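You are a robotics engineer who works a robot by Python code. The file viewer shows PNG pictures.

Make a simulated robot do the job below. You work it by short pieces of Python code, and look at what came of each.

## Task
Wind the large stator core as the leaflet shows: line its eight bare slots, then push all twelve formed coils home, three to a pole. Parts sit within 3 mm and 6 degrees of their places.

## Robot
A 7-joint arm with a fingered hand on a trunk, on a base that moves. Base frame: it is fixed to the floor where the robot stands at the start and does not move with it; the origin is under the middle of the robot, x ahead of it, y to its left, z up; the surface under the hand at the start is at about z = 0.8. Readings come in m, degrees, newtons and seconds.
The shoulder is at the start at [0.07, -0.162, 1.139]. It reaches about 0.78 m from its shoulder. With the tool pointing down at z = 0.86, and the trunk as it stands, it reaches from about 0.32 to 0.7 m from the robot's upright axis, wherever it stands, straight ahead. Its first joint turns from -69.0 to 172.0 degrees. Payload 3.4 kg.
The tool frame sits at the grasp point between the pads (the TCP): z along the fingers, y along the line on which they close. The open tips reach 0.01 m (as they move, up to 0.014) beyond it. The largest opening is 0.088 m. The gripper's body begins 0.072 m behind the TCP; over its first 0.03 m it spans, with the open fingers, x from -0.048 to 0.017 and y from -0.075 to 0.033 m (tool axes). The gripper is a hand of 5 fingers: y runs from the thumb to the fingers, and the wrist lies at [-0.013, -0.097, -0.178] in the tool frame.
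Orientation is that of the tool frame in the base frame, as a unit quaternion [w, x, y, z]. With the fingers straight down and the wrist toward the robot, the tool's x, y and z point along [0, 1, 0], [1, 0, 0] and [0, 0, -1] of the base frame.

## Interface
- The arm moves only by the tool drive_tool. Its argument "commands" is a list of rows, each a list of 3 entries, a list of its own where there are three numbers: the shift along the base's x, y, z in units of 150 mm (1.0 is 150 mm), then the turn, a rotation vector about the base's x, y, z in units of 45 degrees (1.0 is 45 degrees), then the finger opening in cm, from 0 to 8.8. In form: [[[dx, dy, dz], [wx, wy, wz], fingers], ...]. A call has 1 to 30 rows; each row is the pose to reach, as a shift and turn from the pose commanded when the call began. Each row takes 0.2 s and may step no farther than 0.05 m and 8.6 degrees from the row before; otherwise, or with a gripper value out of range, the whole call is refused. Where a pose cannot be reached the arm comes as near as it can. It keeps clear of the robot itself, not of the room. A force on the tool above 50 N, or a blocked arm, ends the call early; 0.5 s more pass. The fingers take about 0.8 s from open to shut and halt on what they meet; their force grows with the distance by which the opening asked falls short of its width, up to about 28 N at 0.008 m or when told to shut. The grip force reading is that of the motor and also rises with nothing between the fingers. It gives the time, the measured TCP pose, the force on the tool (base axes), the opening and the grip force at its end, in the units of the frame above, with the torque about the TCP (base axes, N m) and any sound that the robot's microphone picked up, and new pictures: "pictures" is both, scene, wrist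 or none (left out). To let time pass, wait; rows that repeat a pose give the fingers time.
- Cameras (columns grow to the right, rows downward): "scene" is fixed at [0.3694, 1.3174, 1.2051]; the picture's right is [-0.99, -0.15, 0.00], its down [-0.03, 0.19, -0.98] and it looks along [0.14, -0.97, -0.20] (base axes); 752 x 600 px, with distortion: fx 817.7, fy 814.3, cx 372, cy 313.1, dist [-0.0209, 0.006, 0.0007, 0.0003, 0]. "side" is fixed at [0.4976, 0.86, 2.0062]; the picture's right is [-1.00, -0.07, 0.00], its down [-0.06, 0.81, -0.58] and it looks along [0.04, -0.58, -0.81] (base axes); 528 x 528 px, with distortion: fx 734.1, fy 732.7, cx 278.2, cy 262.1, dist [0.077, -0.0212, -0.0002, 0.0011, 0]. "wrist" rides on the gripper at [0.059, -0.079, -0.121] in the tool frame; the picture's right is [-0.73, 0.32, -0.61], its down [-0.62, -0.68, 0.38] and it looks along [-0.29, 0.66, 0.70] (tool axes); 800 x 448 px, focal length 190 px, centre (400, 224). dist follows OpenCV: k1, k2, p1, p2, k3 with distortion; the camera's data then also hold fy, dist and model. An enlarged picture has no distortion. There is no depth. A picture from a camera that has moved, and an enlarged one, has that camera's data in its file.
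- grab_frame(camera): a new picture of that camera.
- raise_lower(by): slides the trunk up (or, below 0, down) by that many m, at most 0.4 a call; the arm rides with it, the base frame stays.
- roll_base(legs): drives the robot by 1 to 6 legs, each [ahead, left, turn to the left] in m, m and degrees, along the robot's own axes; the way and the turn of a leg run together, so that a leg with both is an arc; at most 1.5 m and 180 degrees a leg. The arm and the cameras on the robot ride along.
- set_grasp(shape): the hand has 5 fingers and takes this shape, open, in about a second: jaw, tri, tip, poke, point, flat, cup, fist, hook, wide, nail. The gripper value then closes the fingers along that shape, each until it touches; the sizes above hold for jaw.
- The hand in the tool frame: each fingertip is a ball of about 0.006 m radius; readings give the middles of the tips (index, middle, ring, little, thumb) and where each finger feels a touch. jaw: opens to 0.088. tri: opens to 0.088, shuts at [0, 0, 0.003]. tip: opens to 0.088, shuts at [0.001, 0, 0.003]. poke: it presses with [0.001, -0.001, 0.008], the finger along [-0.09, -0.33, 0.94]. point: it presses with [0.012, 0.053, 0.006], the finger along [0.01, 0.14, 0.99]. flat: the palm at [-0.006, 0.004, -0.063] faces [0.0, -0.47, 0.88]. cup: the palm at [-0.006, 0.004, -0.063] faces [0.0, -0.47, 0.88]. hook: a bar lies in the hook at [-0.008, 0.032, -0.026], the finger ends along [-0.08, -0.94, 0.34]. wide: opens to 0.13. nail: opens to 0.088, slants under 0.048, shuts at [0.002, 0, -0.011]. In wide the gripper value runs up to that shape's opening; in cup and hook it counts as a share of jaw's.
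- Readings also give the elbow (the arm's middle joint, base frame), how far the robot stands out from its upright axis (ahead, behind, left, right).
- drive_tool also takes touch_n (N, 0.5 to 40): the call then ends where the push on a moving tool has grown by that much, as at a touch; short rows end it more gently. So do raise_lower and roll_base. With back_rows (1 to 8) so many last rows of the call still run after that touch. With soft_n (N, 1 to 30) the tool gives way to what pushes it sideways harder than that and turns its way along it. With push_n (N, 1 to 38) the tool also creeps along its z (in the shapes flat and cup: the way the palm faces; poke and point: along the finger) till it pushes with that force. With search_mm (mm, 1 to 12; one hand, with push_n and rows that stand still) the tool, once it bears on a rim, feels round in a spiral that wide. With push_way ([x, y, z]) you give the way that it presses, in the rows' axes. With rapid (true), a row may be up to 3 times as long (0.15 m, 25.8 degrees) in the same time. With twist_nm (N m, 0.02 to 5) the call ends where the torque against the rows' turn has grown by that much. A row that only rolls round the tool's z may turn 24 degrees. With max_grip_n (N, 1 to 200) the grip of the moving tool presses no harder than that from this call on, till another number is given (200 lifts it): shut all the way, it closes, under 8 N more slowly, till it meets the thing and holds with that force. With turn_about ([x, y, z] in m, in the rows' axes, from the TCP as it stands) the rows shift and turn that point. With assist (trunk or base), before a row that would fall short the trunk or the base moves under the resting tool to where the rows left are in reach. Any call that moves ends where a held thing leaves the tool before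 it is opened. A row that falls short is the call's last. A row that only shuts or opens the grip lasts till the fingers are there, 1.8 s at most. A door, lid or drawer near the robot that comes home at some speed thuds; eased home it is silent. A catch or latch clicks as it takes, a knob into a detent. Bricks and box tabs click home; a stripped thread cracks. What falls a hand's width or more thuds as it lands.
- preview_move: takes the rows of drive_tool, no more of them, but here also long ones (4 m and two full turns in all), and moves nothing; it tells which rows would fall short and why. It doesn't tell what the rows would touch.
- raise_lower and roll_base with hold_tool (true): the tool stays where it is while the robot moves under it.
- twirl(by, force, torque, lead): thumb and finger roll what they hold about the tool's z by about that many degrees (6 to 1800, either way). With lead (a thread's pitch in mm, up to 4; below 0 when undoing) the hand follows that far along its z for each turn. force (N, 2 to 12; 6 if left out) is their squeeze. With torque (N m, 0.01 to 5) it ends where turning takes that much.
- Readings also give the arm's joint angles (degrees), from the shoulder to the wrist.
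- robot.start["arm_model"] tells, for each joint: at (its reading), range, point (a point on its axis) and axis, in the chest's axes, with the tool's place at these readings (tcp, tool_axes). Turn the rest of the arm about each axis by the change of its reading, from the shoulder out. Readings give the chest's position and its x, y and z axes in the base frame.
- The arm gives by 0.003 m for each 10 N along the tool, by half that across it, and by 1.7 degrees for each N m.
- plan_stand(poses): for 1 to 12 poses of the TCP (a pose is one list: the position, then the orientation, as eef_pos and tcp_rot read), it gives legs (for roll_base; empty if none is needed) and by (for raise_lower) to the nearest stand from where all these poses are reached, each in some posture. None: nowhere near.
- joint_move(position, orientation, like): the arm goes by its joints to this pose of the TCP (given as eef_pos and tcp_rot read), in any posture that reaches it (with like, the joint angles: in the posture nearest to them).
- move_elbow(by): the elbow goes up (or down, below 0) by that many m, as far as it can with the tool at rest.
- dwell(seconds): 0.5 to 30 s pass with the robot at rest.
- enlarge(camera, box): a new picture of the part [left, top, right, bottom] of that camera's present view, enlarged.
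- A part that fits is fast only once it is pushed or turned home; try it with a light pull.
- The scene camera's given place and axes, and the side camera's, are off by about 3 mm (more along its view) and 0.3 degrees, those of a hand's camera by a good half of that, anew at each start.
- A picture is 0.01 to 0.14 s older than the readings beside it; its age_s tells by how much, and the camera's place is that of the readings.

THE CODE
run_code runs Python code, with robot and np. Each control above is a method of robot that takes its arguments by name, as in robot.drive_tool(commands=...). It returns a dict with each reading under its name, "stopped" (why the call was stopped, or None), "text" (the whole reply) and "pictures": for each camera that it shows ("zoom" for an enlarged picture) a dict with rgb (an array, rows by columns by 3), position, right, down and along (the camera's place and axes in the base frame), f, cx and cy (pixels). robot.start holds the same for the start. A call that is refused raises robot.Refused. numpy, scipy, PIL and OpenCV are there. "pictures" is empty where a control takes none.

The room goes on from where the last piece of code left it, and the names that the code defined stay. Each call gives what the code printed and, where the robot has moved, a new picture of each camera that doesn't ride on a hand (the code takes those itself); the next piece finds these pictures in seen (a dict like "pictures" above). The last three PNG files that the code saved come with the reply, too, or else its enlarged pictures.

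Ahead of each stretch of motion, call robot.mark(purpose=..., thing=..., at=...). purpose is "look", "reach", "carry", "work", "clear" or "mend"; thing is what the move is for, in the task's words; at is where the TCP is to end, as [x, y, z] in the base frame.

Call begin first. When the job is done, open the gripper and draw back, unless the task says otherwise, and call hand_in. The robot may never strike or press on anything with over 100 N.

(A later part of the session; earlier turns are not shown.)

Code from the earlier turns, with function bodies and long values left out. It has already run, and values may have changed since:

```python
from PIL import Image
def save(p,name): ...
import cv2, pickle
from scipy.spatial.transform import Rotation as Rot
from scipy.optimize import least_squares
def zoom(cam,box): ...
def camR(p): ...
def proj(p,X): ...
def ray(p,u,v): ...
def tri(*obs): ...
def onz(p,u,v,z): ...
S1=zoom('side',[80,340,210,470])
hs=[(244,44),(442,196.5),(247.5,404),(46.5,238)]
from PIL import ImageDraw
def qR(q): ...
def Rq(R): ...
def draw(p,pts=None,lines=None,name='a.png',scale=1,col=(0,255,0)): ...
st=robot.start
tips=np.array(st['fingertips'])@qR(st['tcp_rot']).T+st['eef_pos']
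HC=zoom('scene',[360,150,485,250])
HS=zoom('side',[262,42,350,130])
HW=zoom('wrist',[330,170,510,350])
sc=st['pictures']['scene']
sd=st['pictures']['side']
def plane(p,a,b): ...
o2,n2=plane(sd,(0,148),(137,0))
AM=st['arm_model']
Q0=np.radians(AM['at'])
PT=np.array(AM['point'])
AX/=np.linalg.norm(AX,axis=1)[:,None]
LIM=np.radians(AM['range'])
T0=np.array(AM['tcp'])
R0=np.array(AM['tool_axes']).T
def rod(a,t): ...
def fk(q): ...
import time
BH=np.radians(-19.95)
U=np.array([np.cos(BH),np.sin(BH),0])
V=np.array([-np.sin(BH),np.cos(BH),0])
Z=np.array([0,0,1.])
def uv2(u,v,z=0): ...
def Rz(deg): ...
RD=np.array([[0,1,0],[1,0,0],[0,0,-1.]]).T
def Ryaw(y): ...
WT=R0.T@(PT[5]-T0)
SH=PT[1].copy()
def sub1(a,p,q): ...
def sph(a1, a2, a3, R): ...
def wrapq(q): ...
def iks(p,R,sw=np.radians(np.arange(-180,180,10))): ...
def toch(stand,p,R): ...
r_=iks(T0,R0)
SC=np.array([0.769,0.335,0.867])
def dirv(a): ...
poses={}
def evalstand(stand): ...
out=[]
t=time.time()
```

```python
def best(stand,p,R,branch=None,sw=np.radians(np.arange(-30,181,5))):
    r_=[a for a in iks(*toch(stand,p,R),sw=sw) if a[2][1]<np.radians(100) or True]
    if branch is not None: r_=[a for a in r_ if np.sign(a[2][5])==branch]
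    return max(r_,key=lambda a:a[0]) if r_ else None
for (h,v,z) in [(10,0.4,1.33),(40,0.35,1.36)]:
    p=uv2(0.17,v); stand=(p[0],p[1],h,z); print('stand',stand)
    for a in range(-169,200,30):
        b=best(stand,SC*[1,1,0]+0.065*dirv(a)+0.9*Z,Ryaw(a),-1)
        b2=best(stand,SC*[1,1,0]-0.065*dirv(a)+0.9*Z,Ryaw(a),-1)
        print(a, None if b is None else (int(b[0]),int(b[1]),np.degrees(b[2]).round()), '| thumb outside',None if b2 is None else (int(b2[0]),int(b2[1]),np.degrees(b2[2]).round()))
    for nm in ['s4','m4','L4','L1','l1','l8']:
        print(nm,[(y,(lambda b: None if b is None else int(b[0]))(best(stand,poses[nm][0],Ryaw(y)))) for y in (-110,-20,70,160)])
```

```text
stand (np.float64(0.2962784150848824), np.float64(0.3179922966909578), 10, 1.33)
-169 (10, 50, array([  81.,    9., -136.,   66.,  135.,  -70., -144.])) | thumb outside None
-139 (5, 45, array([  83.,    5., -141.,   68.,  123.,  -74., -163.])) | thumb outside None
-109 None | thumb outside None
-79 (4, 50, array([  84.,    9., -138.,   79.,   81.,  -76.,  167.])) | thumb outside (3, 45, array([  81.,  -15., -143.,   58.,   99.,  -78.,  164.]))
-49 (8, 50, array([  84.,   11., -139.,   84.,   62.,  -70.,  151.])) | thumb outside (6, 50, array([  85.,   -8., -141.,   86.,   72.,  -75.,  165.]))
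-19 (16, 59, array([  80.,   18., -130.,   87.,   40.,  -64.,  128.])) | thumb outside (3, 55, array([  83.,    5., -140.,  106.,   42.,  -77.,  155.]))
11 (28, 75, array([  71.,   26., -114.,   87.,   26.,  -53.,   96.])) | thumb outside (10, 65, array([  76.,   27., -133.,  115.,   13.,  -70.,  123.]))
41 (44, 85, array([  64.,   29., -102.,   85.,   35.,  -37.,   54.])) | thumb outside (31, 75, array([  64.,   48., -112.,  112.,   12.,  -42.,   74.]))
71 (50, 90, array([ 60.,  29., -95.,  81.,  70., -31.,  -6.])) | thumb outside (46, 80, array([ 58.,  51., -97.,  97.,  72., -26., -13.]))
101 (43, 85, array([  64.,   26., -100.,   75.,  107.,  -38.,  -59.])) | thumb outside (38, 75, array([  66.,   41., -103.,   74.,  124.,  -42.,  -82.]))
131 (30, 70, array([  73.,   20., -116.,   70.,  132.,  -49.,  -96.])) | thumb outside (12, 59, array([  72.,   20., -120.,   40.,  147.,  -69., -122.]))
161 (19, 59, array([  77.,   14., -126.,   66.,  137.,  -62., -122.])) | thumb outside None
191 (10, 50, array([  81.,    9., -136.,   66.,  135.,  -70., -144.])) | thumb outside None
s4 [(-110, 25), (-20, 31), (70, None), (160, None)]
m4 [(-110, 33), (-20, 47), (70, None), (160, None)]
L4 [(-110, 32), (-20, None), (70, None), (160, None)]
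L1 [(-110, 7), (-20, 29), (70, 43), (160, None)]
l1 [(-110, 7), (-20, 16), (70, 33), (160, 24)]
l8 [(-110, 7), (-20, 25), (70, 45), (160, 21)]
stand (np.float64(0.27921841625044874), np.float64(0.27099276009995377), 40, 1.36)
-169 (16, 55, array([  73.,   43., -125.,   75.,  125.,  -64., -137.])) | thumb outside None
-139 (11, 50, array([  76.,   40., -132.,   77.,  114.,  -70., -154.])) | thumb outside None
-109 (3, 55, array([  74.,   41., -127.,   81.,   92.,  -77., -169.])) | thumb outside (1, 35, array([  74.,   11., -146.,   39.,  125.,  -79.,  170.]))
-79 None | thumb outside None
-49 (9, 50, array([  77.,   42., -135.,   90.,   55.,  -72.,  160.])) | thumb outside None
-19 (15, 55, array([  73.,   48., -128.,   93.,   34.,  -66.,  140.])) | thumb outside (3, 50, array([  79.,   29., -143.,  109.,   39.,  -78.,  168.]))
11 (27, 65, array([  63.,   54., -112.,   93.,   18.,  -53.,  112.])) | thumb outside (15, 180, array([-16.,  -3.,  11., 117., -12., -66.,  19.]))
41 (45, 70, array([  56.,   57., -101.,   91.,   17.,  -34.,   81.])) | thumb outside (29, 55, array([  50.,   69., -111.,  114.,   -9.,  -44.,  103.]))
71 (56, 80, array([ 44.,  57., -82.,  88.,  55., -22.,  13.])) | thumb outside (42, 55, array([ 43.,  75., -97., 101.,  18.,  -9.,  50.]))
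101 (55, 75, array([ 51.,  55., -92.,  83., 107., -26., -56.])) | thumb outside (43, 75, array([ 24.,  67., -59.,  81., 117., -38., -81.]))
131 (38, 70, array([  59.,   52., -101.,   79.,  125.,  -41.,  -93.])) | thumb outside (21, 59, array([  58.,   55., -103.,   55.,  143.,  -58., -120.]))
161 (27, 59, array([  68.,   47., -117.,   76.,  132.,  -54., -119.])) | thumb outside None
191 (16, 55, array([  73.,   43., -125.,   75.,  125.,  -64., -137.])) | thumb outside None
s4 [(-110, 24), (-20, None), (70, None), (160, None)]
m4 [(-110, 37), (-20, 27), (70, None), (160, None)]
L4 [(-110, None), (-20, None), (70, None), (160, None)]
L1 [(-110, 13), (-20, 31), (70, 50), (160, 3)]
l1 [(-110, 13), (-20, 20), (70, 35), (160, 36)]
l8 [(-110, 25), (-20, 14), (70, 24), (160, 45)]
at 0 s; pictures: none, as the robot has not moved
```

```python
SWS=np.radians(np.arange(-60,150,7.5))
def mg(stand,p,R):
    r_=[a[0] for a in iks(*toch(stand,p,R),sw=SWS) if a[2][5]<0 and a[2][2]<np.radians(0)]
    return max(r_,default=-1)
PK={'s1':(0.524,0.049,0.865),'s2':(0.524,-0.009,0.865),'s4':(0.524,-0.124,0.865),'m1':(0.62,0.303,0.877),'m2':(0.62,0.186,0.877),'m4':(0.62,-0.057,0.877),'L1':(0.725,0.337,0.89),'L2':(0.725,0.193,0.89),'L4':(0.725,-0.09,0.89)}
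t=time.time()
print('h v z | P191 P-79 | P11out P101out| picks -20',list(PK),'| picks 160 s1 m1 L1')
for h in (-35,-20,-5,10,25,45,70):
  for v in (0.25,0.35,0.45,0.55,0.65,0.75):
    for z in (1.25,1.35,1.42):
        p=uv2(0.185,v); stand=(p[0],p[1],h,z)
        a=[mg(stand,SC*[1,1,0]+0.065*dirv(a)+0.89*Z,Ryaw(a)) for a in (191,-79)]
        b=[mg(stand,SC*[1,1,0]-0.065*dirv(a)+0.89*Z,Ryaw(a)) for a in (11,101)]
        c=[mg(stand,uv2(*x),Ryaw(-20)) for x in PK.values()]
        d=[mg(stand,uv2(*PK[k]),Ryaw(160)) for k in ('s1','m1','L1')]
        if min(a)>6 or (min(d[1:])>5 and b[1]>5): print(h,v,z,'|',[int(x) for x in a],[int(x) for x in b],[int(x) for x in c],[int(x) for x in d])
print(time.time()-t)
```

```text
h v z | P191 P-79 | P11out P101out| picks -20 ['s1', 's2', 's4', 'm1', 'm2', 'm4', 'L1', 'L2', 'L4'] | picks 160 s1 m1 L1
-20 0.55 1.25 | [8, 6] [15, 27] [35, 8, -1, 26, 39, 25, 35, 50, -1] [-1, 0, -1]
-20 0.55 1.35 | [7, 7] [24, 25] [50, 46, -1, 40, 57, -1, 44, 60, -1] [-1, 0, -1]
-20 0.65 1.35 | [9, 7] [29, 20] [-1, -1, -1, 54, 63, -1, 55, 32, -1] [-1, -1, -1]
-20 0.65 1.42 | [9, 10] [45, -1] [-1, -1, -1, 65, 39, -1, 48, -1, -1] [-1, -1, -1]
-20 0.75 1.35 | [7, 10] [33, 13] [-1, -1, -1, 68, -1, -1, 49, -1, -1] [-1, -1, -1]
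-5 0.55 1.42 | [10, 7] [34, 28] [34, -1, -1, 48, 60, -1, 52, 49, -1] [-1, -1, -1]
-5 0.65 1.42 | [14, 7] [40, 22] [-1, -1, -1, 62, 42, -1, 58, -1, -1] [-1, -1, -1]
-5 0.75 1.35 | [9, 7] [30, 19] [-1, -1, -1, 43, -1, -1, 56, -1, -1] [-1, -1, -1]
-5 0.75 1.42 | [11, 13] [45, 11] [-1, -1, -1, 49, -1, -1, 27, -1, -1] [-1, -1, -1]
10 0.75 1.35 | [15, 9] [29, 19] [-1, -1, -1, 20, -1, -1, 41, -1, -1] [-1, -1, -1]
10 0.75 1.42 | [14, 12] [39, 15] [-1, -1, -1, 38, -1, -1, 27, -1, -1] [-1, -1, -1]
25 0.35 1.42 | [11, 6] [18, 41] [8, 12, -1, 29, 33, 31, 30, 47, -1] [5, 20, -1]
25 0.75 1.25 | [17, 10] [15, 17] [-1, -1, -1, 21, -1, -1, 42, -1, -1] [-1, 2, -1]
25 0.75 1.35 | [17, 10] [16, 19] [-1, -1, -1, 30, -1, -1, 45, -1, -1] [-1, -1, -1]
25 0.75 1.42 | [12, 15] [20, 14] [-1, -1, -1, 26, -1, -1, -1, -1, -1] [-1, -1, -1]
45 0.25 1.35 | [12, 2] [9, 44] [-1, 2, 8, 5, 12, 17, 21, -1, 29] [-1, 26, 6]
45 0.35 1.25 | [13, -1] [-1, 41] [-1, -1, -1, 5, 5, -1, 21, 20, 5] [5, 23, 9]
45 0.35 1.35 | [20, -1] [8, 44] [7, 7, -1, 13, -1, 17, 26, 1, -1] [11, 22, 6]
45 0.55 1.25 | [22, 10] [-1, 20] [-1, -1, -1, 9, -1, -1, 23, 5, -1] [-1, 5, 3]
45 0.65 1.25 | [21, 13] [8, 17] [-1, -1, -1, 0, -1, -1, 22, 9, -1] [-1, -1, -1]
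45 0.65 1.42 | [21, 11] [18, 17] [-1, -1, -1, 26, -1, -1, 38, -1, -1] [-1, -1, -1]
45 0.75 1.25 | [10, 20] [-1, 10] [-1, -1, -1, -1, -1, -1, 7, -1, -1] [-1, -1, -1]
70 0.25 1.25 | [10, -1] [1, 19] [-1, -1, -1, 6, -1, -1, 23, 24, -1] [2, 20, 6]
70 0.35 1.25 | [28, 3] [-1, 19] [-1, -1, -1, 2, -1, -1, 24, -1, -1] [-1, 18, 6]
70 0.45 1.25 | [26, 17] [-1, 14] [-1, -1, -1, -1, -1, -1, 16, -1, -1] [-1, 3, -1]
70 0.45 1.42 | [26, 11] [15, 7] [-1, -1, -1, 16, 16, -1, 30, 21, -1] [-1, 14, -1]
70 0.55 1.25 | [21, 14] [-1, 6] [-1, -1, -1, -1, -1, -1, -1, -1, -1] [-1, 0, -1]
70 0.55 1.42 | [14, 24] [9, 4] [-1, -1, -1, 17, -1, -1, 27, -1, -1] [-1, -1, -1]
70 0.65 1.25 | [12, 20] [-1, 0] [-1, -1, -1, -1, -1, -1, -1, -1, -1] [-1, -1, -1]
70 0.65 1.42 | [12, 40] [-1, -1] [-1, -1, -1, -1, -1, -1, -1, -1, -1] [-1, -1, -1]
70 0.75 1.35 | [23, 39] [-1, -1] [-1, -1, -1, -1, -1, -1, -1, -1, -1] [-1, -1, -1]
70 0.75 1.42 | [23, 39] [6, -1] [-1, -1, -1, -1, -1, -1, -1, -1, -1] [-1, -1, -1]
18.768508672714233
at 0 s; pictures: none, as the robot has not moved
```

```python
print(st['eef_pos'],st['tcp_rot'],type(st['eef_pos']))
def mosaic(cam,box,k=6):
    """stitch enlargements into one pinhole picture"""
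    base=st['pictures'][cam]; H,W=base['rgb'].shape[:2]; tw,th=int(W/k),int(H/k)
    xs=np.arange(box[0],box[2],tw-10); ys=np.arange(box[1],box[3],th-10); tiles=[]
    for x in xs:
        for y in ys:
            x=min(x,W-tw);y=min(y,H-th); tiles.append(zoom(cam,[x,y,x+tw,y+th]))
    f=base['f']*k; out=dict(tiles[0]); out['f']=f; out['cx']=(base['cx']-box[0])*k; out['cy']=(base['cy']-box[1])*k
    w,h=(box[2]-box[0])*k,(box[3]-box[1])*k; acc=np.zeros((h,w,3),np.float32); wt=np.zeros((h,w),np.float32)
    for t in tiles:
        s=f/t['f']; M=np.array([[s,0,out['cx']-s*t['cx']],[0,s,out['cy']-s*t['cy']]])
        m=np.zeros((H,W),np.float32); m[2:-2,2:-2]=1; m=cv2.distanceTransform(m.astype(np.uint8),cv2.DIST_L2,3)
        mw=cv2.warpAffine(m,M,(w,h)); acc+=cv2.warpAffine(t['rgb'].astype(np.float32),M,(w,h),flags=cv2.INTER_CUBIC)*mw[...,None]; wt+=mw
    out['rgb']=np.clip(acc/np.maximum(wt,1e-6)[...,None],0,255).astype(np.uint8); out['box']=box
    return out
t=time.time()
MS=mosaic('side',[70,90,385,475]); MC=mosaic('scene',[95,285,500,490]); MW=mosaic('wrist',[40,0,440,440])
print(time.time()-t,MS['rgb'].shape,MC['rgb'].shape,MW['rgb'].shape)
def rect(p,c,z,half,res=0.0002,ang=0):
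    n=int(2*half/res); g=(np.arange(n)-(n-1)/2)*res
    A,B=np.meshgrid(g,-g); X=np.array([c[0],c[1],z])+A.reshape(-1,1)*dirv(ang)+B.reshape(-1,1)*dirv(ang+90)
    uv=proj(p,X).reshape(n,n,2).astype(np.float32)
    return cv2.remap(p['rgb'],uv[...,0],uv[...,1],cv2.INTER_CUBIC)
cs=np.mean([onz(S1,*a,0.867) for a in hs],0); print(cs,[onz(S1,*a,0.867) for a in hs])
Image.fromarray(rect(MS,cs,0.867,0.095,0.0002,11)).save('a.png')
def crop(p,X,hw,hh=None,k=1):
    hh=hh or hw; u,v=proj(p,X)[0]; o=dict(p); o['f']=p['f']*k
    o['cx']=(p['cx']-u)*k+hw*k; o['cy']=(p['cy']-v)*k+hh*k
    M=np.array([[k,0,o['cx']-k*p['cx']],[0,k,o['cy']-k*p['cy']]]); o['rgb']=cv2.warpAffine(p['rgb'],M,(int(2*hw*k),int(2*hh*k)),flags=cv2.INTER_CUBIC); return o
cl=crop(MC,uv2(0.523,0.375,0.838),150,150,3); save(cl,'b.png')
wl=crop(MW,uv2(0.523,0.147,0.838),170,170,2.5); save(wl,'c.png')
```

```text
[0.5215, -0.1673, 1.0481] [-0.002, 0.708, 0.707, 0.0] <class 'list'>
47.82664656639099 (2310, 1890, 3) (1230, 2430, 3) (2640, 2400, 3)
[0.7677 0.3344 0.867 ] [array([0.7829, 0.2539, 0.867 ]), array([0.6877, 0.3192, 0.867 ]), array([0.7523, 0.4148, 0.867 ]), array([0.8479, 0.3495, 0.867 ])]
at 0 s; pictures: a.png, b.png, c.png
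```

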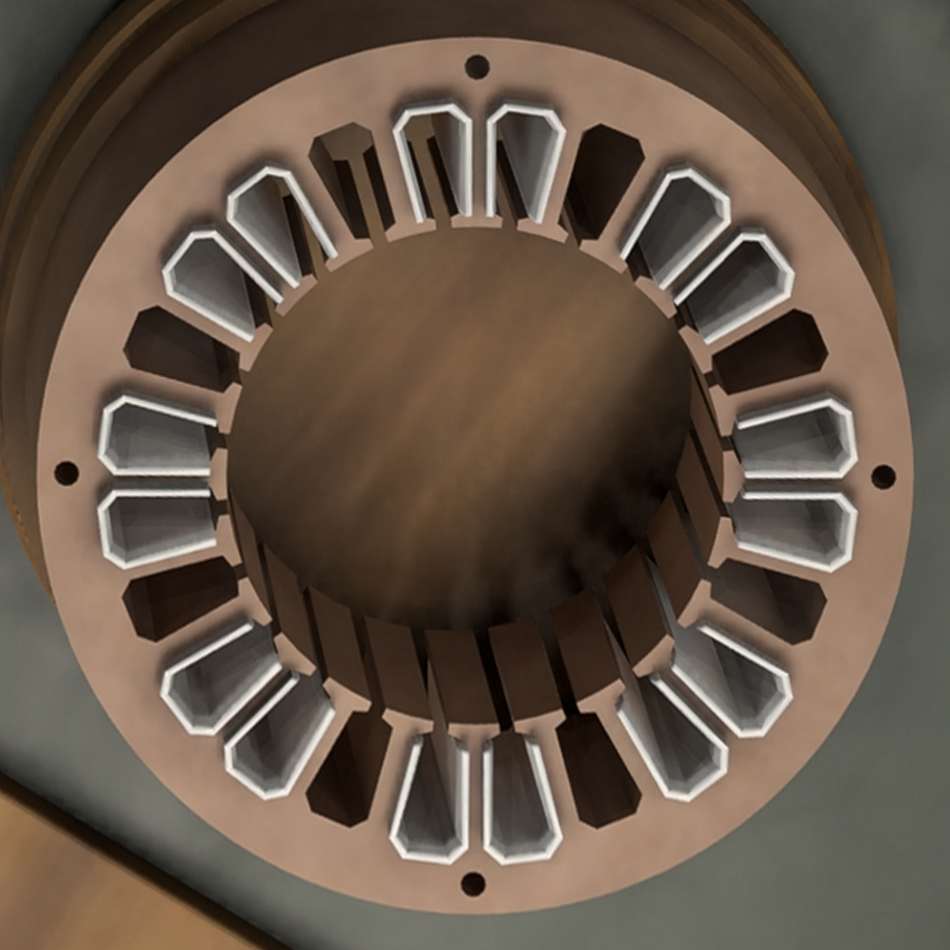

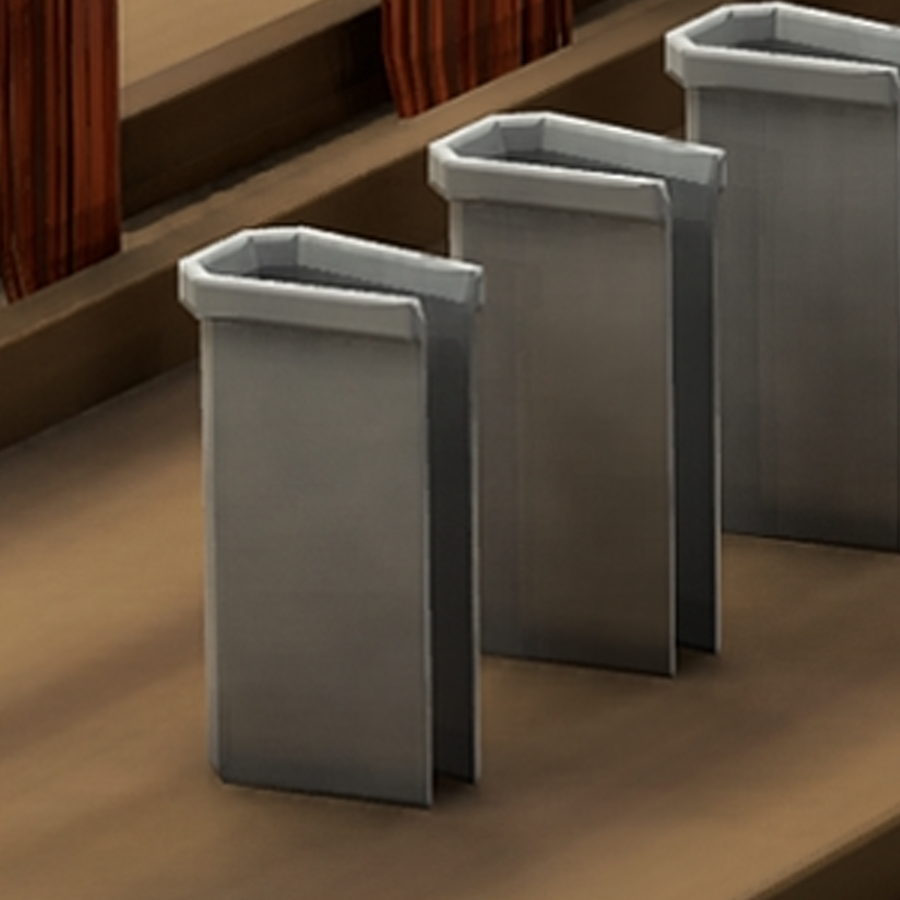

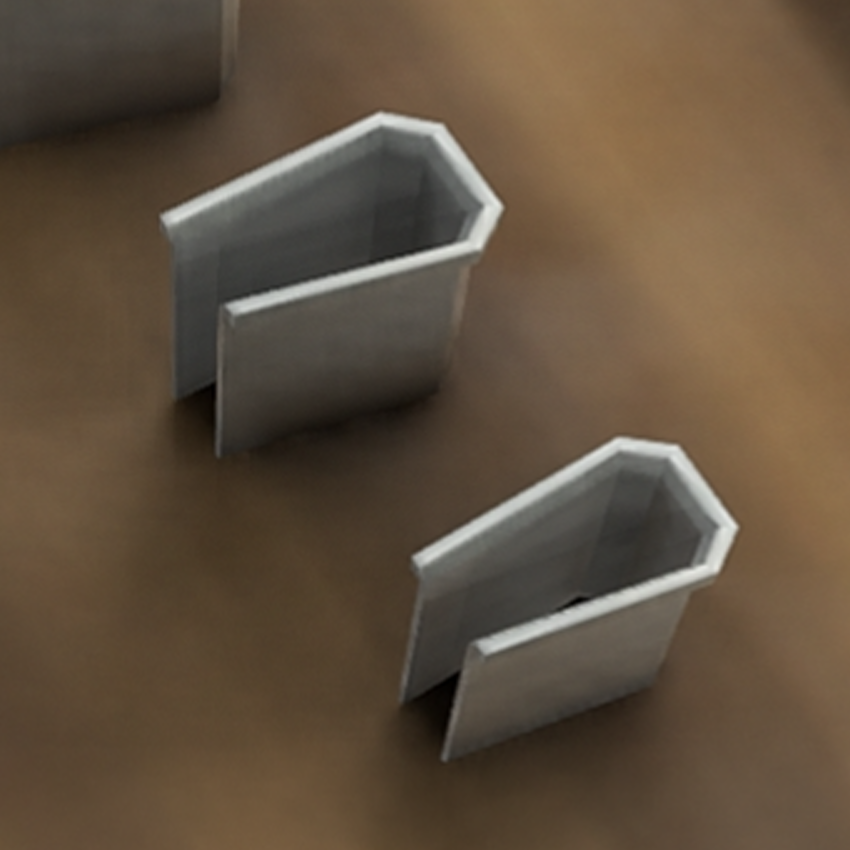

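```python
pickle.dump((MS,MC,MW),open('mos0.pkl','wb'))
SLA=[10.8+22.5+45*i for i in range(8)]
for (h,v,z) in [(-20,0.45,1.36),(-10,0.45,1.36),(-10,0.5,1.38),(0,0.48,1.38),(-20,0.53,1.38),(-10,0.55,1.40)]:
    p=uv2(0.18,v); stand=(p[0],p[1],h,z); print('stand',h,v,z)
    for y in (70,-20,-110):
        print('  pick',y,[int(mg(stand,uv2(0.523,vv,0.86),Ryaw(y))) for vv in np.linspace(0.393,0.128,8)],' place',[(int((a+y+20+110)%360-110),int(mg(stand,SC*[1,1,0]+0.063*dirv(a)+0.9*Z,Ryaw(a+y+20)))) for a in SLA])
    print('  poles',[int(mg(stand,SC*[1,1,0]+0.065*dirv(a)+0.89*Z,Ryaw(a))) for a in (11,101,191,-79)],[int(mg(stand,uv2(*x),Ryaw(-20))) for x in PK.values()])
```

```text
stand -20 0.45 1.36
  pick 70 [48, 50, 49, 47, 46, 41, 35, 29]  place [(123, -1), (168, -1), (213, -1), (-101, -1), (-56, 2), (-11, 17), (33, 37), (78, 14)]
  pick -20 [11, 17, 23, 27, 32, 35, 38, 42]  place [(33, 22), (78, 18), (123, 10), (168, -1), (213, -1), (-101, -1), (-56, 7), (-11, 19)]
  pick -110 [2, 2, 2, 2, -1, -1, -1, 1]  place [(-56, -1), (-11, 11), (33, 30), (78, 37), (123, 23), (168, -1), (213, -1), (-101, -1)]
  poles [21, 13, -1, 2] [53, 65, 33, 26, 44, 45, 36, 49, -1]
stand -10 0.45 1.36
  pick 70 [44, 45, 47, 49, 46, 40, 34, 31]  place [(123, -1), (168, -1), (213, -1), (-101, -1), (-56, 3), (-11, 14), (33, 47), (78, 33)]
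  pick -20 [12, 19, 26, 29, 30, 33, 36, 41]  place [(33, 35), (78, 32), (123, 24), (168, 9), (213, 1), (-101, 1), (-56, 7), (-11, 22)]
  pick -110 [3, 3, 4, 4, 2, 1, -1, 1]  place [(-56, 3), (-11, 14), (33, 33), (78, 45), (123, 28), (168, -1), (213, -1), (-101, -1)]
  poles [32, 28, 3, 6] [38, 25, 29, 25, 44, 46, 34, 51, -1]
stand -10 0.5 1.38
  pick 70 [50, 52, 50, 44, 38, 32, 28, 20]  place [(123, -1), (168, -1), (213, -1), (-101, -1), (-56, 1), (-11, 17), (33, 51), (78, 39)]
  pick -20 [25, 31, 34, 36, 39, 42, 47, 45]  place [(33, 42), (78, 39), (123, 29), (168, 12), (213, 4), (-101, -1), (-56, 8), (-11, 23)]
  pick -110 [3, 5, 4, 3, 1, 0, 3, 8]  place [(-56, 9), (-11, 14), (33, 36), (78, 47), (123, 27), (168, 2), (213, -1), (-101, -1)]
  poles [36, 35, 8, 6] [31, 31, -1, 35, 54, -1, 41, 60, -1]
stand 0 0.48 1.38
  pick 70 [46, 48, 51, 45, 39, 36, 30, 23]  place [(123, -1), (168, -1), (213, 1), (-101, 0), (-56, -1), (-11, 13), (33, 49), (78, 47)]
  pick -20 [25, 31, 32, 33, 36, 38, 35, 26]  place [(33, 45), (78, 49), (123, 33), (168, 16), (213, 7), (-101, -1), (-56, 7), (-11, 21)]
  pick -110 [5, 6, 4, 7, 6, 4, 2, 6]  place [(-56, 7), (-11, 12), (33, 33), (78, 47), (123, 30), (168, 8), (213, -1), (-101, 2)]
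  poles [34, 41, 10, 5] [0, 26, -1, 33, 50, -1, 39, 61, -1]
stand -20 0.53 1.38
  pick 70 [51, 47, 43, 40, 34, 27, 22, 14]  place [(123, -1), (168, -1), (213, -1), (-101, -1), (-56, 2), (-11, 21), (33, 48), (78, 28)]
  pick -20 [27, 32, 36, 40, 43, 47, 53, 59]  place [(33, 35), (78, 32), (123, 22), (168, 7), (213, 2), (-101, 4), (-56, 11), (-11, 26)]
  pick -110 [2, 1, 0, -1, 0, 3, 9, 12]  place [(-56, 5), (-11, 17), (33, 39), (78, 44), (123, 25), (168, -1), (213, -1), (-101, -1)]
  poles [34, 27, 4, 6] [55, 44, -1, 40, 60, -1, 45, 56, -1]
stand -10 0.55 1.4
  pick 70 [51, 47, 42, 36, 30, 25, 17, -1]  place [(123, -1), (168, -1), (213, 2), (-101, -1), (-56, 1), (-11, 21), (33, 56), (78, 40)]
  pick -20 [36, 39, 42, 45, 49, 54, 46, 38]  place [(33, 49), (78, 46), (123, 29), (168, 14), (213, 7), (-101, -1), (-56, 10), (-11, 26)]
  pick -110 [5, 3, 1, -1, 3, 6, 12, 16]  place [(-56, 10), (-11, 14), (33, 40), (78, 49), (123, 28), (168, 4), (213, -1), (-101, 4)]
  poles [40, 40, 9, 6] [35, -1, -1, 45, 67, -1, 50, 52, -1]
at 0 s; pictures: none, as the robot has not moved
```

```python
for (h,v,z) in [(-5,0.42,1.38),(5,0.42,1.38),(15,0.42,1.38),(-5,0.48,1.38),(5,0.48,1.38),(15,0.48,1.38),(5,0.53,1.40)]:
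    p=uv2(0.185,v); stand=(p[0],p[1],h,z); print('stand',h,v,z)
    for y in (-20,160):
        print('  pick',y,[int(mg(stand,uv2(0.523,vv,0.86),Ryaw(y))) for vv in np.linspace(0.393,0.128,8)],' place',[(int((a+y+20+110)%360-110),int(mg(stand,SC*[1,1,0]+0.063*dirv(a)+0.9*Z,Ryaw(a+y+20)))) for a in SLA])
    print('  poles',[int(mg(stand,SC*[1,1,0]+0.065*dirv(a)+0.89*Z,Ryaw(a))) for a in (11,101,191,-79)],[int(mg(stand,uv2(*x),Ryaw(-20))) for x in PK.values()])
```

```text
stand -5 0.42 1.38
  pick -20 [10, 18, 26, 31, 32, 34, 37, 41]  place [(33, 34), (78, 32), (123, 24), (168, 8), (213, 0), (-101, 2), (-56, 8), (-11, 22)]
  pick 160 [20, 22, 21, 20, 21, 18, 18, 12]  place [(213, -1), (-101, -1), (-56, 0), (-11, 6), (33, 36), (78, 48), (123, -1), (168, -1)]
  poles [32, 27, 2, 5] [32, 19, 38, 24, 41, 47, 33, 49, -1]
stand 5 0.42 1.38
  pick -20 [12, 22, 29, 29, 31, 32, 33, 30]  place [(33, 43), (78, 45), (123, 33), (168, 15), (213, 5), (-101, -1), (-56, 8), (-11, 20)]
  pick 160 [24, 25, 23, 24, 24, 23, 18, 12]  place [(213, -1), (-101, -1), (-56, 3), (-11, 5), (33, 34), (78, 51), (123, 18), (168, -1)]
  poles [32, 41, 10, 6] [14, 5, 26, 26, 42, 39, 32, 51, -1]
stand 15 0.42 1.38
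  pick -20 [16, 28, 25, 25, 24, 26, 23, 17]  place [(33, 42), (78, 54), (123, 37), (168, 21), (213, 10), (-101, -1), (-56, 8), (-11, 17)]
  pick 160 [28, 29, 27, 29, 27, 22, 17, 11]  place [(213, -1), (-101, 0), (-56, 1), (-11, 1), (33, 33), (78, 53), (123, 24), (168, -1)]
  poles [30, 46, 13, 1] [2, 13, -1, 28, 37, 41, 33, 53, -1]
stand -5 0.48 1.38
  pick -20 [22, 30, 32, 33, 36, 40, 44, 36]  place [(33, 44), (78, 43), (123, 31), (168, 14), (213, 6), (-101, -1), (-56, 7), (-11, 20)]
  pick 160 [22, 20, 22, 19, 20, 14, 10, 3]  place [(213, -1), (-101, -1), (-56, 2), (-11, 4), (33, 38), (78, 49), (123, 14), (168, -1)]
  poles [35, 39, 9, 6] [19, 27, -1, 32, 50, -1, 39, 58, -1]
stand 5 0.48 1.38
  pick -20 [27, 29, 29, 32, 32, 35, 27, 19]  place [(33, 43), (78, 52), (123, 35), (168, 19), (213, 10), (-101, -1), (-56, 8), (-11, 19)]
  pick 160 [23, 26, 22, 24, 21, 15, 9, 2]  place [(213, -1), (-101, 0), (-56, 0), (-11, 1), (33, 33), (78, 51), (123, 20), (168, -1)]
  poles [32, 44, 11, 2] [5, 23, -1, 34, 44, -1, 39, 62, -1]
stand 15 0.48 1.38
  pick -20 [25, 24, 24, 26, 27, 19, 13, 4]  place [(33, 43), (78, 52), (123, 39), (168, 22), (213, 12), (-101, 0), (-56, 7), (-11, 17)]
  pick 160 [29, 30, 27, 24, 20, 13, 6, 3]  place [(213, -1), (-101, -1), (-56, -1), (-11, -1), (33, 30), (78, 50), (123, 24), (168, -1)]
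  poles [30, 48, 15, -1] [14, 29, -1, 33, 21, -1, 40, 44, -1]
stand 5 0.53 1.4
  pick -20 [31, 32, 34, 36, 35, 26, 18, 8]  place [(33, 48), (78, 52), (123, 36), (168, 20), (213, 11), (-101, -1), (-56, 8), (-11, 21)]
  pick 160 [25, 27, 22, 16, 11, 4, 0, 7]  place [(213, -1), (-101, -1), (-56, -1), (-11, 7), (33, 36), (78, 53), (123, 21), (168, -1)]
  poles [36, 46, 13, 3] [26, -1, -1, 44, 35, -1, 47, 62, -1]
at 0 s; pictures: none, as the robot has not moved
```

```python
def brief(r):
    print({k:r[k] for k in ('stopped','time_s','eef_pos','tcp_rot','wrist_force','gripper_width','finger_force','joint angles') if k in r})
robot.mark(purpose='reach',thing='slot liners: take the stand at the bench',at=[0.853,0.213,1.048])
r=robot.raise_lower(by=0.24,hold_tool=True); print(r['text'])
r=robot.roll_base(legs=[[0.332,0.38,0]]); print(r['text'])
cur=r
w=robot.grab_frame(camera='wrist')['pictures']['wrist']; save(w,'a.png')
```

```text
time_s: 4.0
eef_pos: [0.5216, -0.1668, 1.047]
tcp_rot: [-0.002, 0.708, 0.707, -0.001]
wrist_force: [0.1, -0.6, 0.4]
wrist_torque: [0.02, -0.01, 0.0]
gripper_width: 0.0874
finger_force: 0.1
shape: jaw
fingertips: [[0.0057, 0.0493, 0.0026], [-0.0088, 0.0495, 0.0021], [-0.0237, 0.0501, 0.0001], [-0.036, 0.0474, -0.0166], [-0.0002, -0.0501, 0.0006]]
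joint angles: [72.8, 50.2, -97.7, 107.4, 35.3, -59.4, 75.9]
elbow: [0.2793, -0.3821, 1.3071]
trunk travel left (down, up): [-0.865, 0.075]
robot x, y, heading: [0.0014, -0.0012, 0.1]
stands out: [0.586, 0.261, 0.261, 0.45]
chest position: [0.0009, -0.0022, 1.3764]
chest axes: [[1.0, 0.0, -0.0008], [0.0, 1.0, 0.0017], [0.0008, -0.0017, 1.0]]
time_s: 7.4
eef_pos: [0.8598, 0.2137, 1.0475]
tcp_rot: [-0.002, 0.707, 0.707, 0.0]
wrist_force: [0.2, 0.3, -0.8]
wrist_torque: [0.02, 0.03, 0.02]
gripper_width: 0.0874
finger_force: 0.1
shape: jaw
fingertips: [[0.0057, 0.0493, 0.0026], [-0.0088, 0.0495, 0.0021], [-0.0237, 0.0501, 0.0001], [-0.036, 0.0474, -0.0166], [-0.0002, -0.0501, 0.0006]]
joint angles: [72.9, 50.2, -97.6, 107.5, 35.4, -59.6, 75.9]
elbow: [0.615, 0.0001, 1.3097]
trunk travel left (down, up): [-0.862, 0.078]
robot x, y, heading: [0.3415, 0.3802, 0.1]
stands out: [0.586, 0.261, 0.261, 0.449]
chest position: [0.3383, 0.3772, 1.3769]
chest axes: [[1.0, 0.0021, -0.0012], [-0.0021, 1.0, 0.0014], [0.0012, -0.0014, 1.0]]
at 7 s; pictures: scene, side, a.png
```

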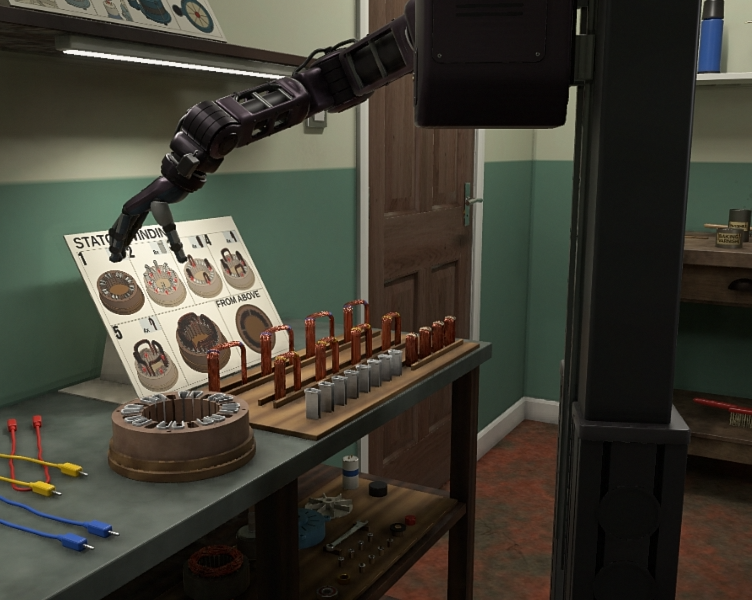

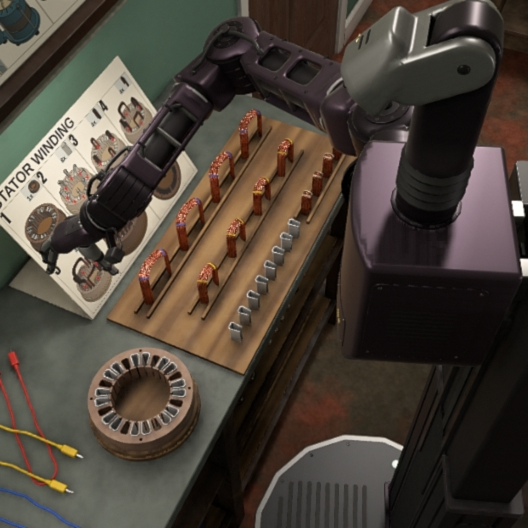

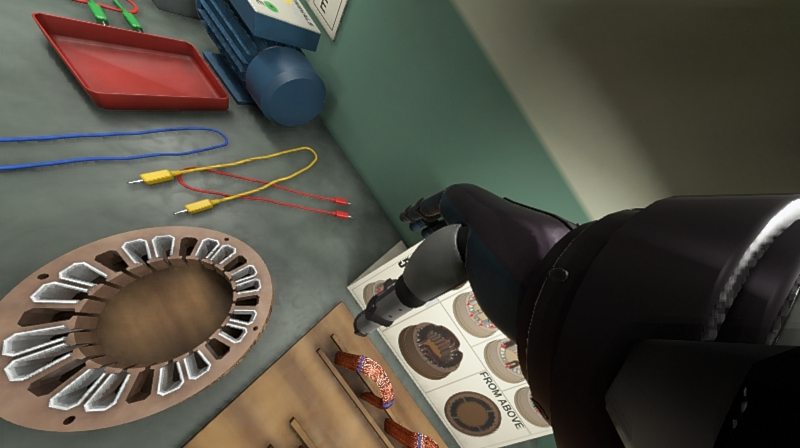

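```python
MW['state']=(np.array(st['eef_pos']),qR(st['tcp_rot']))
MW2=mosaic('wrist',[0,215,285,440],k=4); MW2['state']=(np.array(cur['eef_pos']),qR(cur['tcp_rot']))
print({k:v for k,v in MW2.items() if k!='rgb'})
Image.fromarray(rect(MW2,cs,0.867,0.095,0.0002,11)).save('a.png')
Image.fromarray(rect(MW2,cs+0.063*dirv(-11.6),0.867,0.025,0.00005,-11.6)).save('b.png')
```

```text
{'position': array([0.7797, 0.2722, 1.1696]), 'right': array([ 0.3256, -0.727 ,  0.6047]), 'down': array([-0.6815, -0.6237, -0.3829]), 'along': array([ 0.6555, -0.2874, -0.6984]), 'f': 759.6, 'cx': 1600.0, 'cy': 36.0, 'age_s': 0.045, 'cam': 'wrist', 'box': [0, 215, 285, 440], 'state': (array([0.8598, 0.2137, 1.0475]), array([[ 0.    ,  1.    , -0.0028],
       [ 1.    ,  0.    ,  0.0028],
       [ 0.0028, -0.0028, -1.    ]]))}
at 7 s; pictures: a.png, b.png
```

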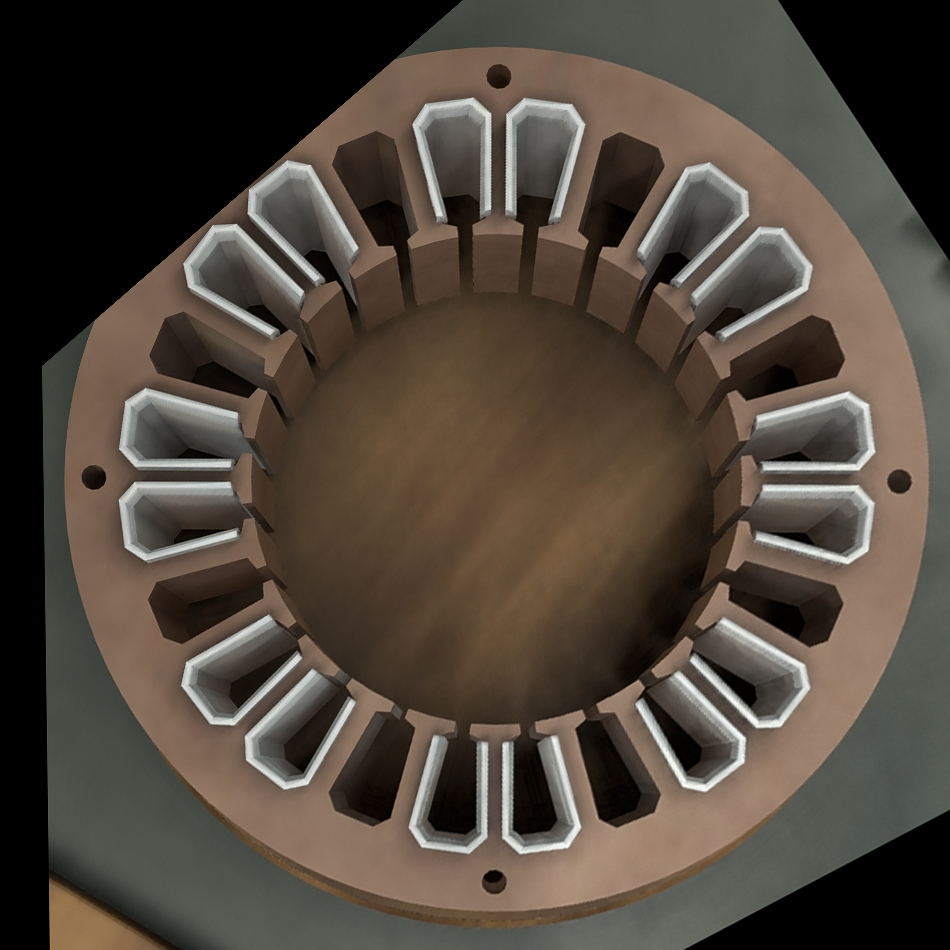

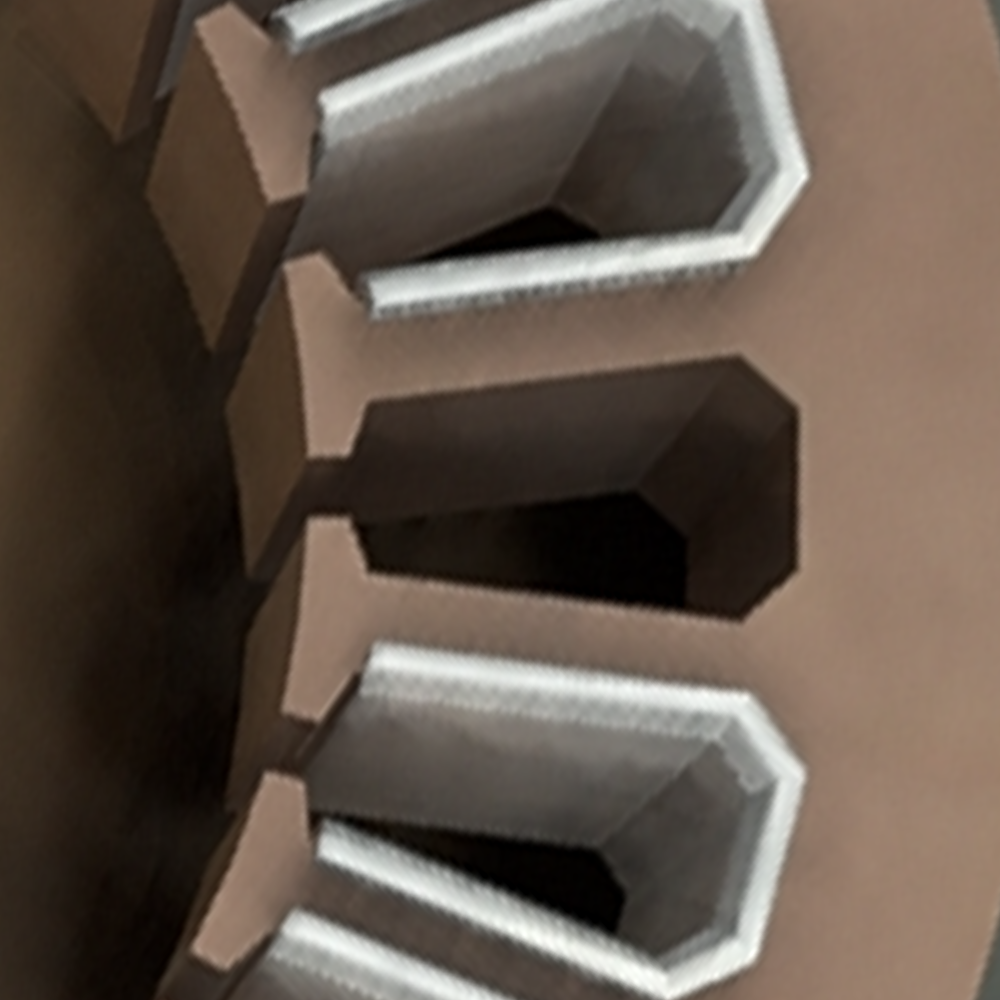

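```python
from scipy.ndimage import map_coordinates, gaussian_filter1d
CAL={'scene':np.zeros(6),'side':np.zeros(6),'wrist':np.zeros(6)}
def cor(p,cal=None,extra=None):
    c=(cal or CAL)[p['cam']]
    if extra is not None: c=c+extra
    R=camR(p); u_,_,vt=np.linalg.svd(R); R=u_@vt
    o=dict(p); o['position']=np.array(p['position'])+R.T@c[:3]; R2=Rot.from_rotvec(c[3:]).as_matrix()@R
    o['right'],o['down'],o['along']=R2; return o
def fimg(p):
    if 'fl' not in p: p['fl']=cv2.GaussianBlur(np.sqrt(p['rgb'].astype(np.float32)/255+0.01),(0,0),0.7)
    return p['fl']
def measure(p,img,X,Tn,N=6,pol=None,thr=0.012,tl=2):
    """edge points near the projections of X (tangent Tn); pol>0: brighter on the left normal side"""
    uv=proj(p,X); t=proj(p,X+1e-4*Tn)-uv; t/=np.linalg.norm(t,axis=1)[:,None]+1e-12; n=np.c_[t[:,1],-t[:,0]]
    s=np.arange(-N-1.5,N+1.6,0.5); k=np.arange(-tl,tl+0.1,1)
    P=uv[:,None,None,:]+s[None,:,None,None]*n[:,None,None,:]+k[None,None,:,None]*t[:,None,None,:]
    H,W=img.shape[:2]; ok=(P[...,0].min((1,2))>1)&(P[...,0].max((1,2))<W-2)&(P[...,1].min((1,2))>1)&(P[...,1].max((1,2))<H-2)
    I=np.stack([map_coordinates(img[...,c],[P[...,1],P[...,0]],order=1).mean(2) for c in range(3)],-1)
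    ok&=I.sum(-1).min(1)>0.305
    G=gaussian_filter1d(I,1.0,axis=1,order=1)*2; g=np.linalg.norm(G,axis=-1)/1.73
    if pol is not None:
        pl=np.asarray(pol)*np.ones(len(X)); g=np.where((pl[:,None]==0)|(G.sum(-1)*pl[:,None]>0),g,0)
    pk=np.zeros_like(g,bool); pk[:,3:-3]=(g[:,3:-3]>=g[:,2:-4])&(g[:,3:-3]>=g[:,4:-2])
    sc_=g*pk*np.exp(-0.5*(s/(0.8*N))**2); i=np.clip(sc_.argmax(1),1,len(s)-2); a=np.arange(len(X))
    g0,g1,g2=g[a,i-1],g[a,i],g[a,i+1]; d=0.5*(g0-g2)/np.minimum(g0-2*g1+g2,-1e-9)
    ok&=(sc_.max(1)>0)&(g1>thr)
    return uv+(s[i]+0.5*np.clip(d,-1,1))[:,None]*n,n,ok
def seg(a,b,n,m=0.12):
    a=np.asarray(a,float);b=np.asarray(b,float); f=np.linspace(m,1-m,n) if n>1 else np.array([.5]); d=b-a
    return a+f[:,None]*d,np.tile(d/np.linalg.norm(d),(n,1))
def cat(L): return np.vstack([x[0] for x in L]),np.vstack([x[1] for x in L])
def circ(c,r,n):
    a=np.arange(n)*2*np.pi/n; return np.array(c)+r*np.c_[np.cos(a),np.sin(a),0*a],np.c_[-np.sin(a),np.cos(a),0*a]
def poly(sh,z):
    r0,w0,r1,w1,r2,w2=sh; return np.array([[r0,-w0,z],[r1,-w1,z],[r2,-w2,z],[r2,w2,z],[r1,w1,z],[r0,w0,z]])
def stator_edges(g,slots=range(8),outer=True):
    Ro,Rh,rh=g[:3]; L=[circ([0,0,0],Ro,72)] if outer else []
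    for k in range(4): L.append(circ(Rh*dirv(90*k),rh,10))
    P=poly(g[3:9],0)
    for k in slots:
        Q=P@Rz(22.5+45*k).T
        for i,n in enumerate((7,2,3,2,7)): L.append(seg(Q[i],Q[i+1],n,0.25 if n==2 else 0.15))
    return cat(L)
SG=np.array([87.7,81.8,2.4,52.9,4.3,71.8,6.7,74.7,4.2])*1e-3
def pose4(x): return np.array(x[:3]),Rz(x[3])
# first a pose per picture
def fitpose(p,edges,x0,Ns=(14,8,4,3),free=(0,1,2,3),pol=None):
    x=np.array(x0,float); X0,T0_=edges; img=fimg(p); pc=cor(p); free=list(free)
    for N in Ns:
        t,R=pose4(x); m,n,ok=measure(pc,img,X0@R.T+t,T0_@R.T,N,pol)
        def res(y):
            xx=x.copy(); xx[free]=y; t,R=pose4(xx); return ((proj(pc,X0@R.T+t)-m)*n).sum(1)[ok]
        s=least_squares(res,x[free],loss='cauchy',f_scale=max(N/5,0.6),x_scale=np.array([1e-3,1e-3,1e-3,1])[free]); x[free]=s.x
    return x,np.median(abs(s.fun)),ok.mean()
E=stator_edges(SG)
xs={}
for nm,p,x0 in [('S',MS,[0.7677,0.3344,0.867,10.8]),('W2',MW2,[0.7715,0.336,0.863,10.7]),('C',MC,[0.7692,0.335,0.8655,10.8])]:
    xs[nm],e,o=fitpose(p,E,x0); print(nm,xs[nm],e,o)
for nm,p,f,k in [('S',MS,'a.png',1),('W2',MW2,'b.png',1),('C',MC,'c.png',1)]:
    t,R=pose4(xs[nm]); c=crop(p,t,480,400 if nm!='C' else 200,k); draw(c,E[0]@R.T+t,name=f)
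```

```text
S [ 0.7679  0.3341  0.8665 10.7279] 0.1441759379085858 1.0
W2 [ 0.772   0.3353  0.8626 10.6965] 0.15602258599137062 0.9607142857142857
C [ 0.7677  0.3423  0.8697 10.7638] 0.6784596025938918 0.8857142857142857
at 7 s; pictures: a.png, b.png, c.png
```

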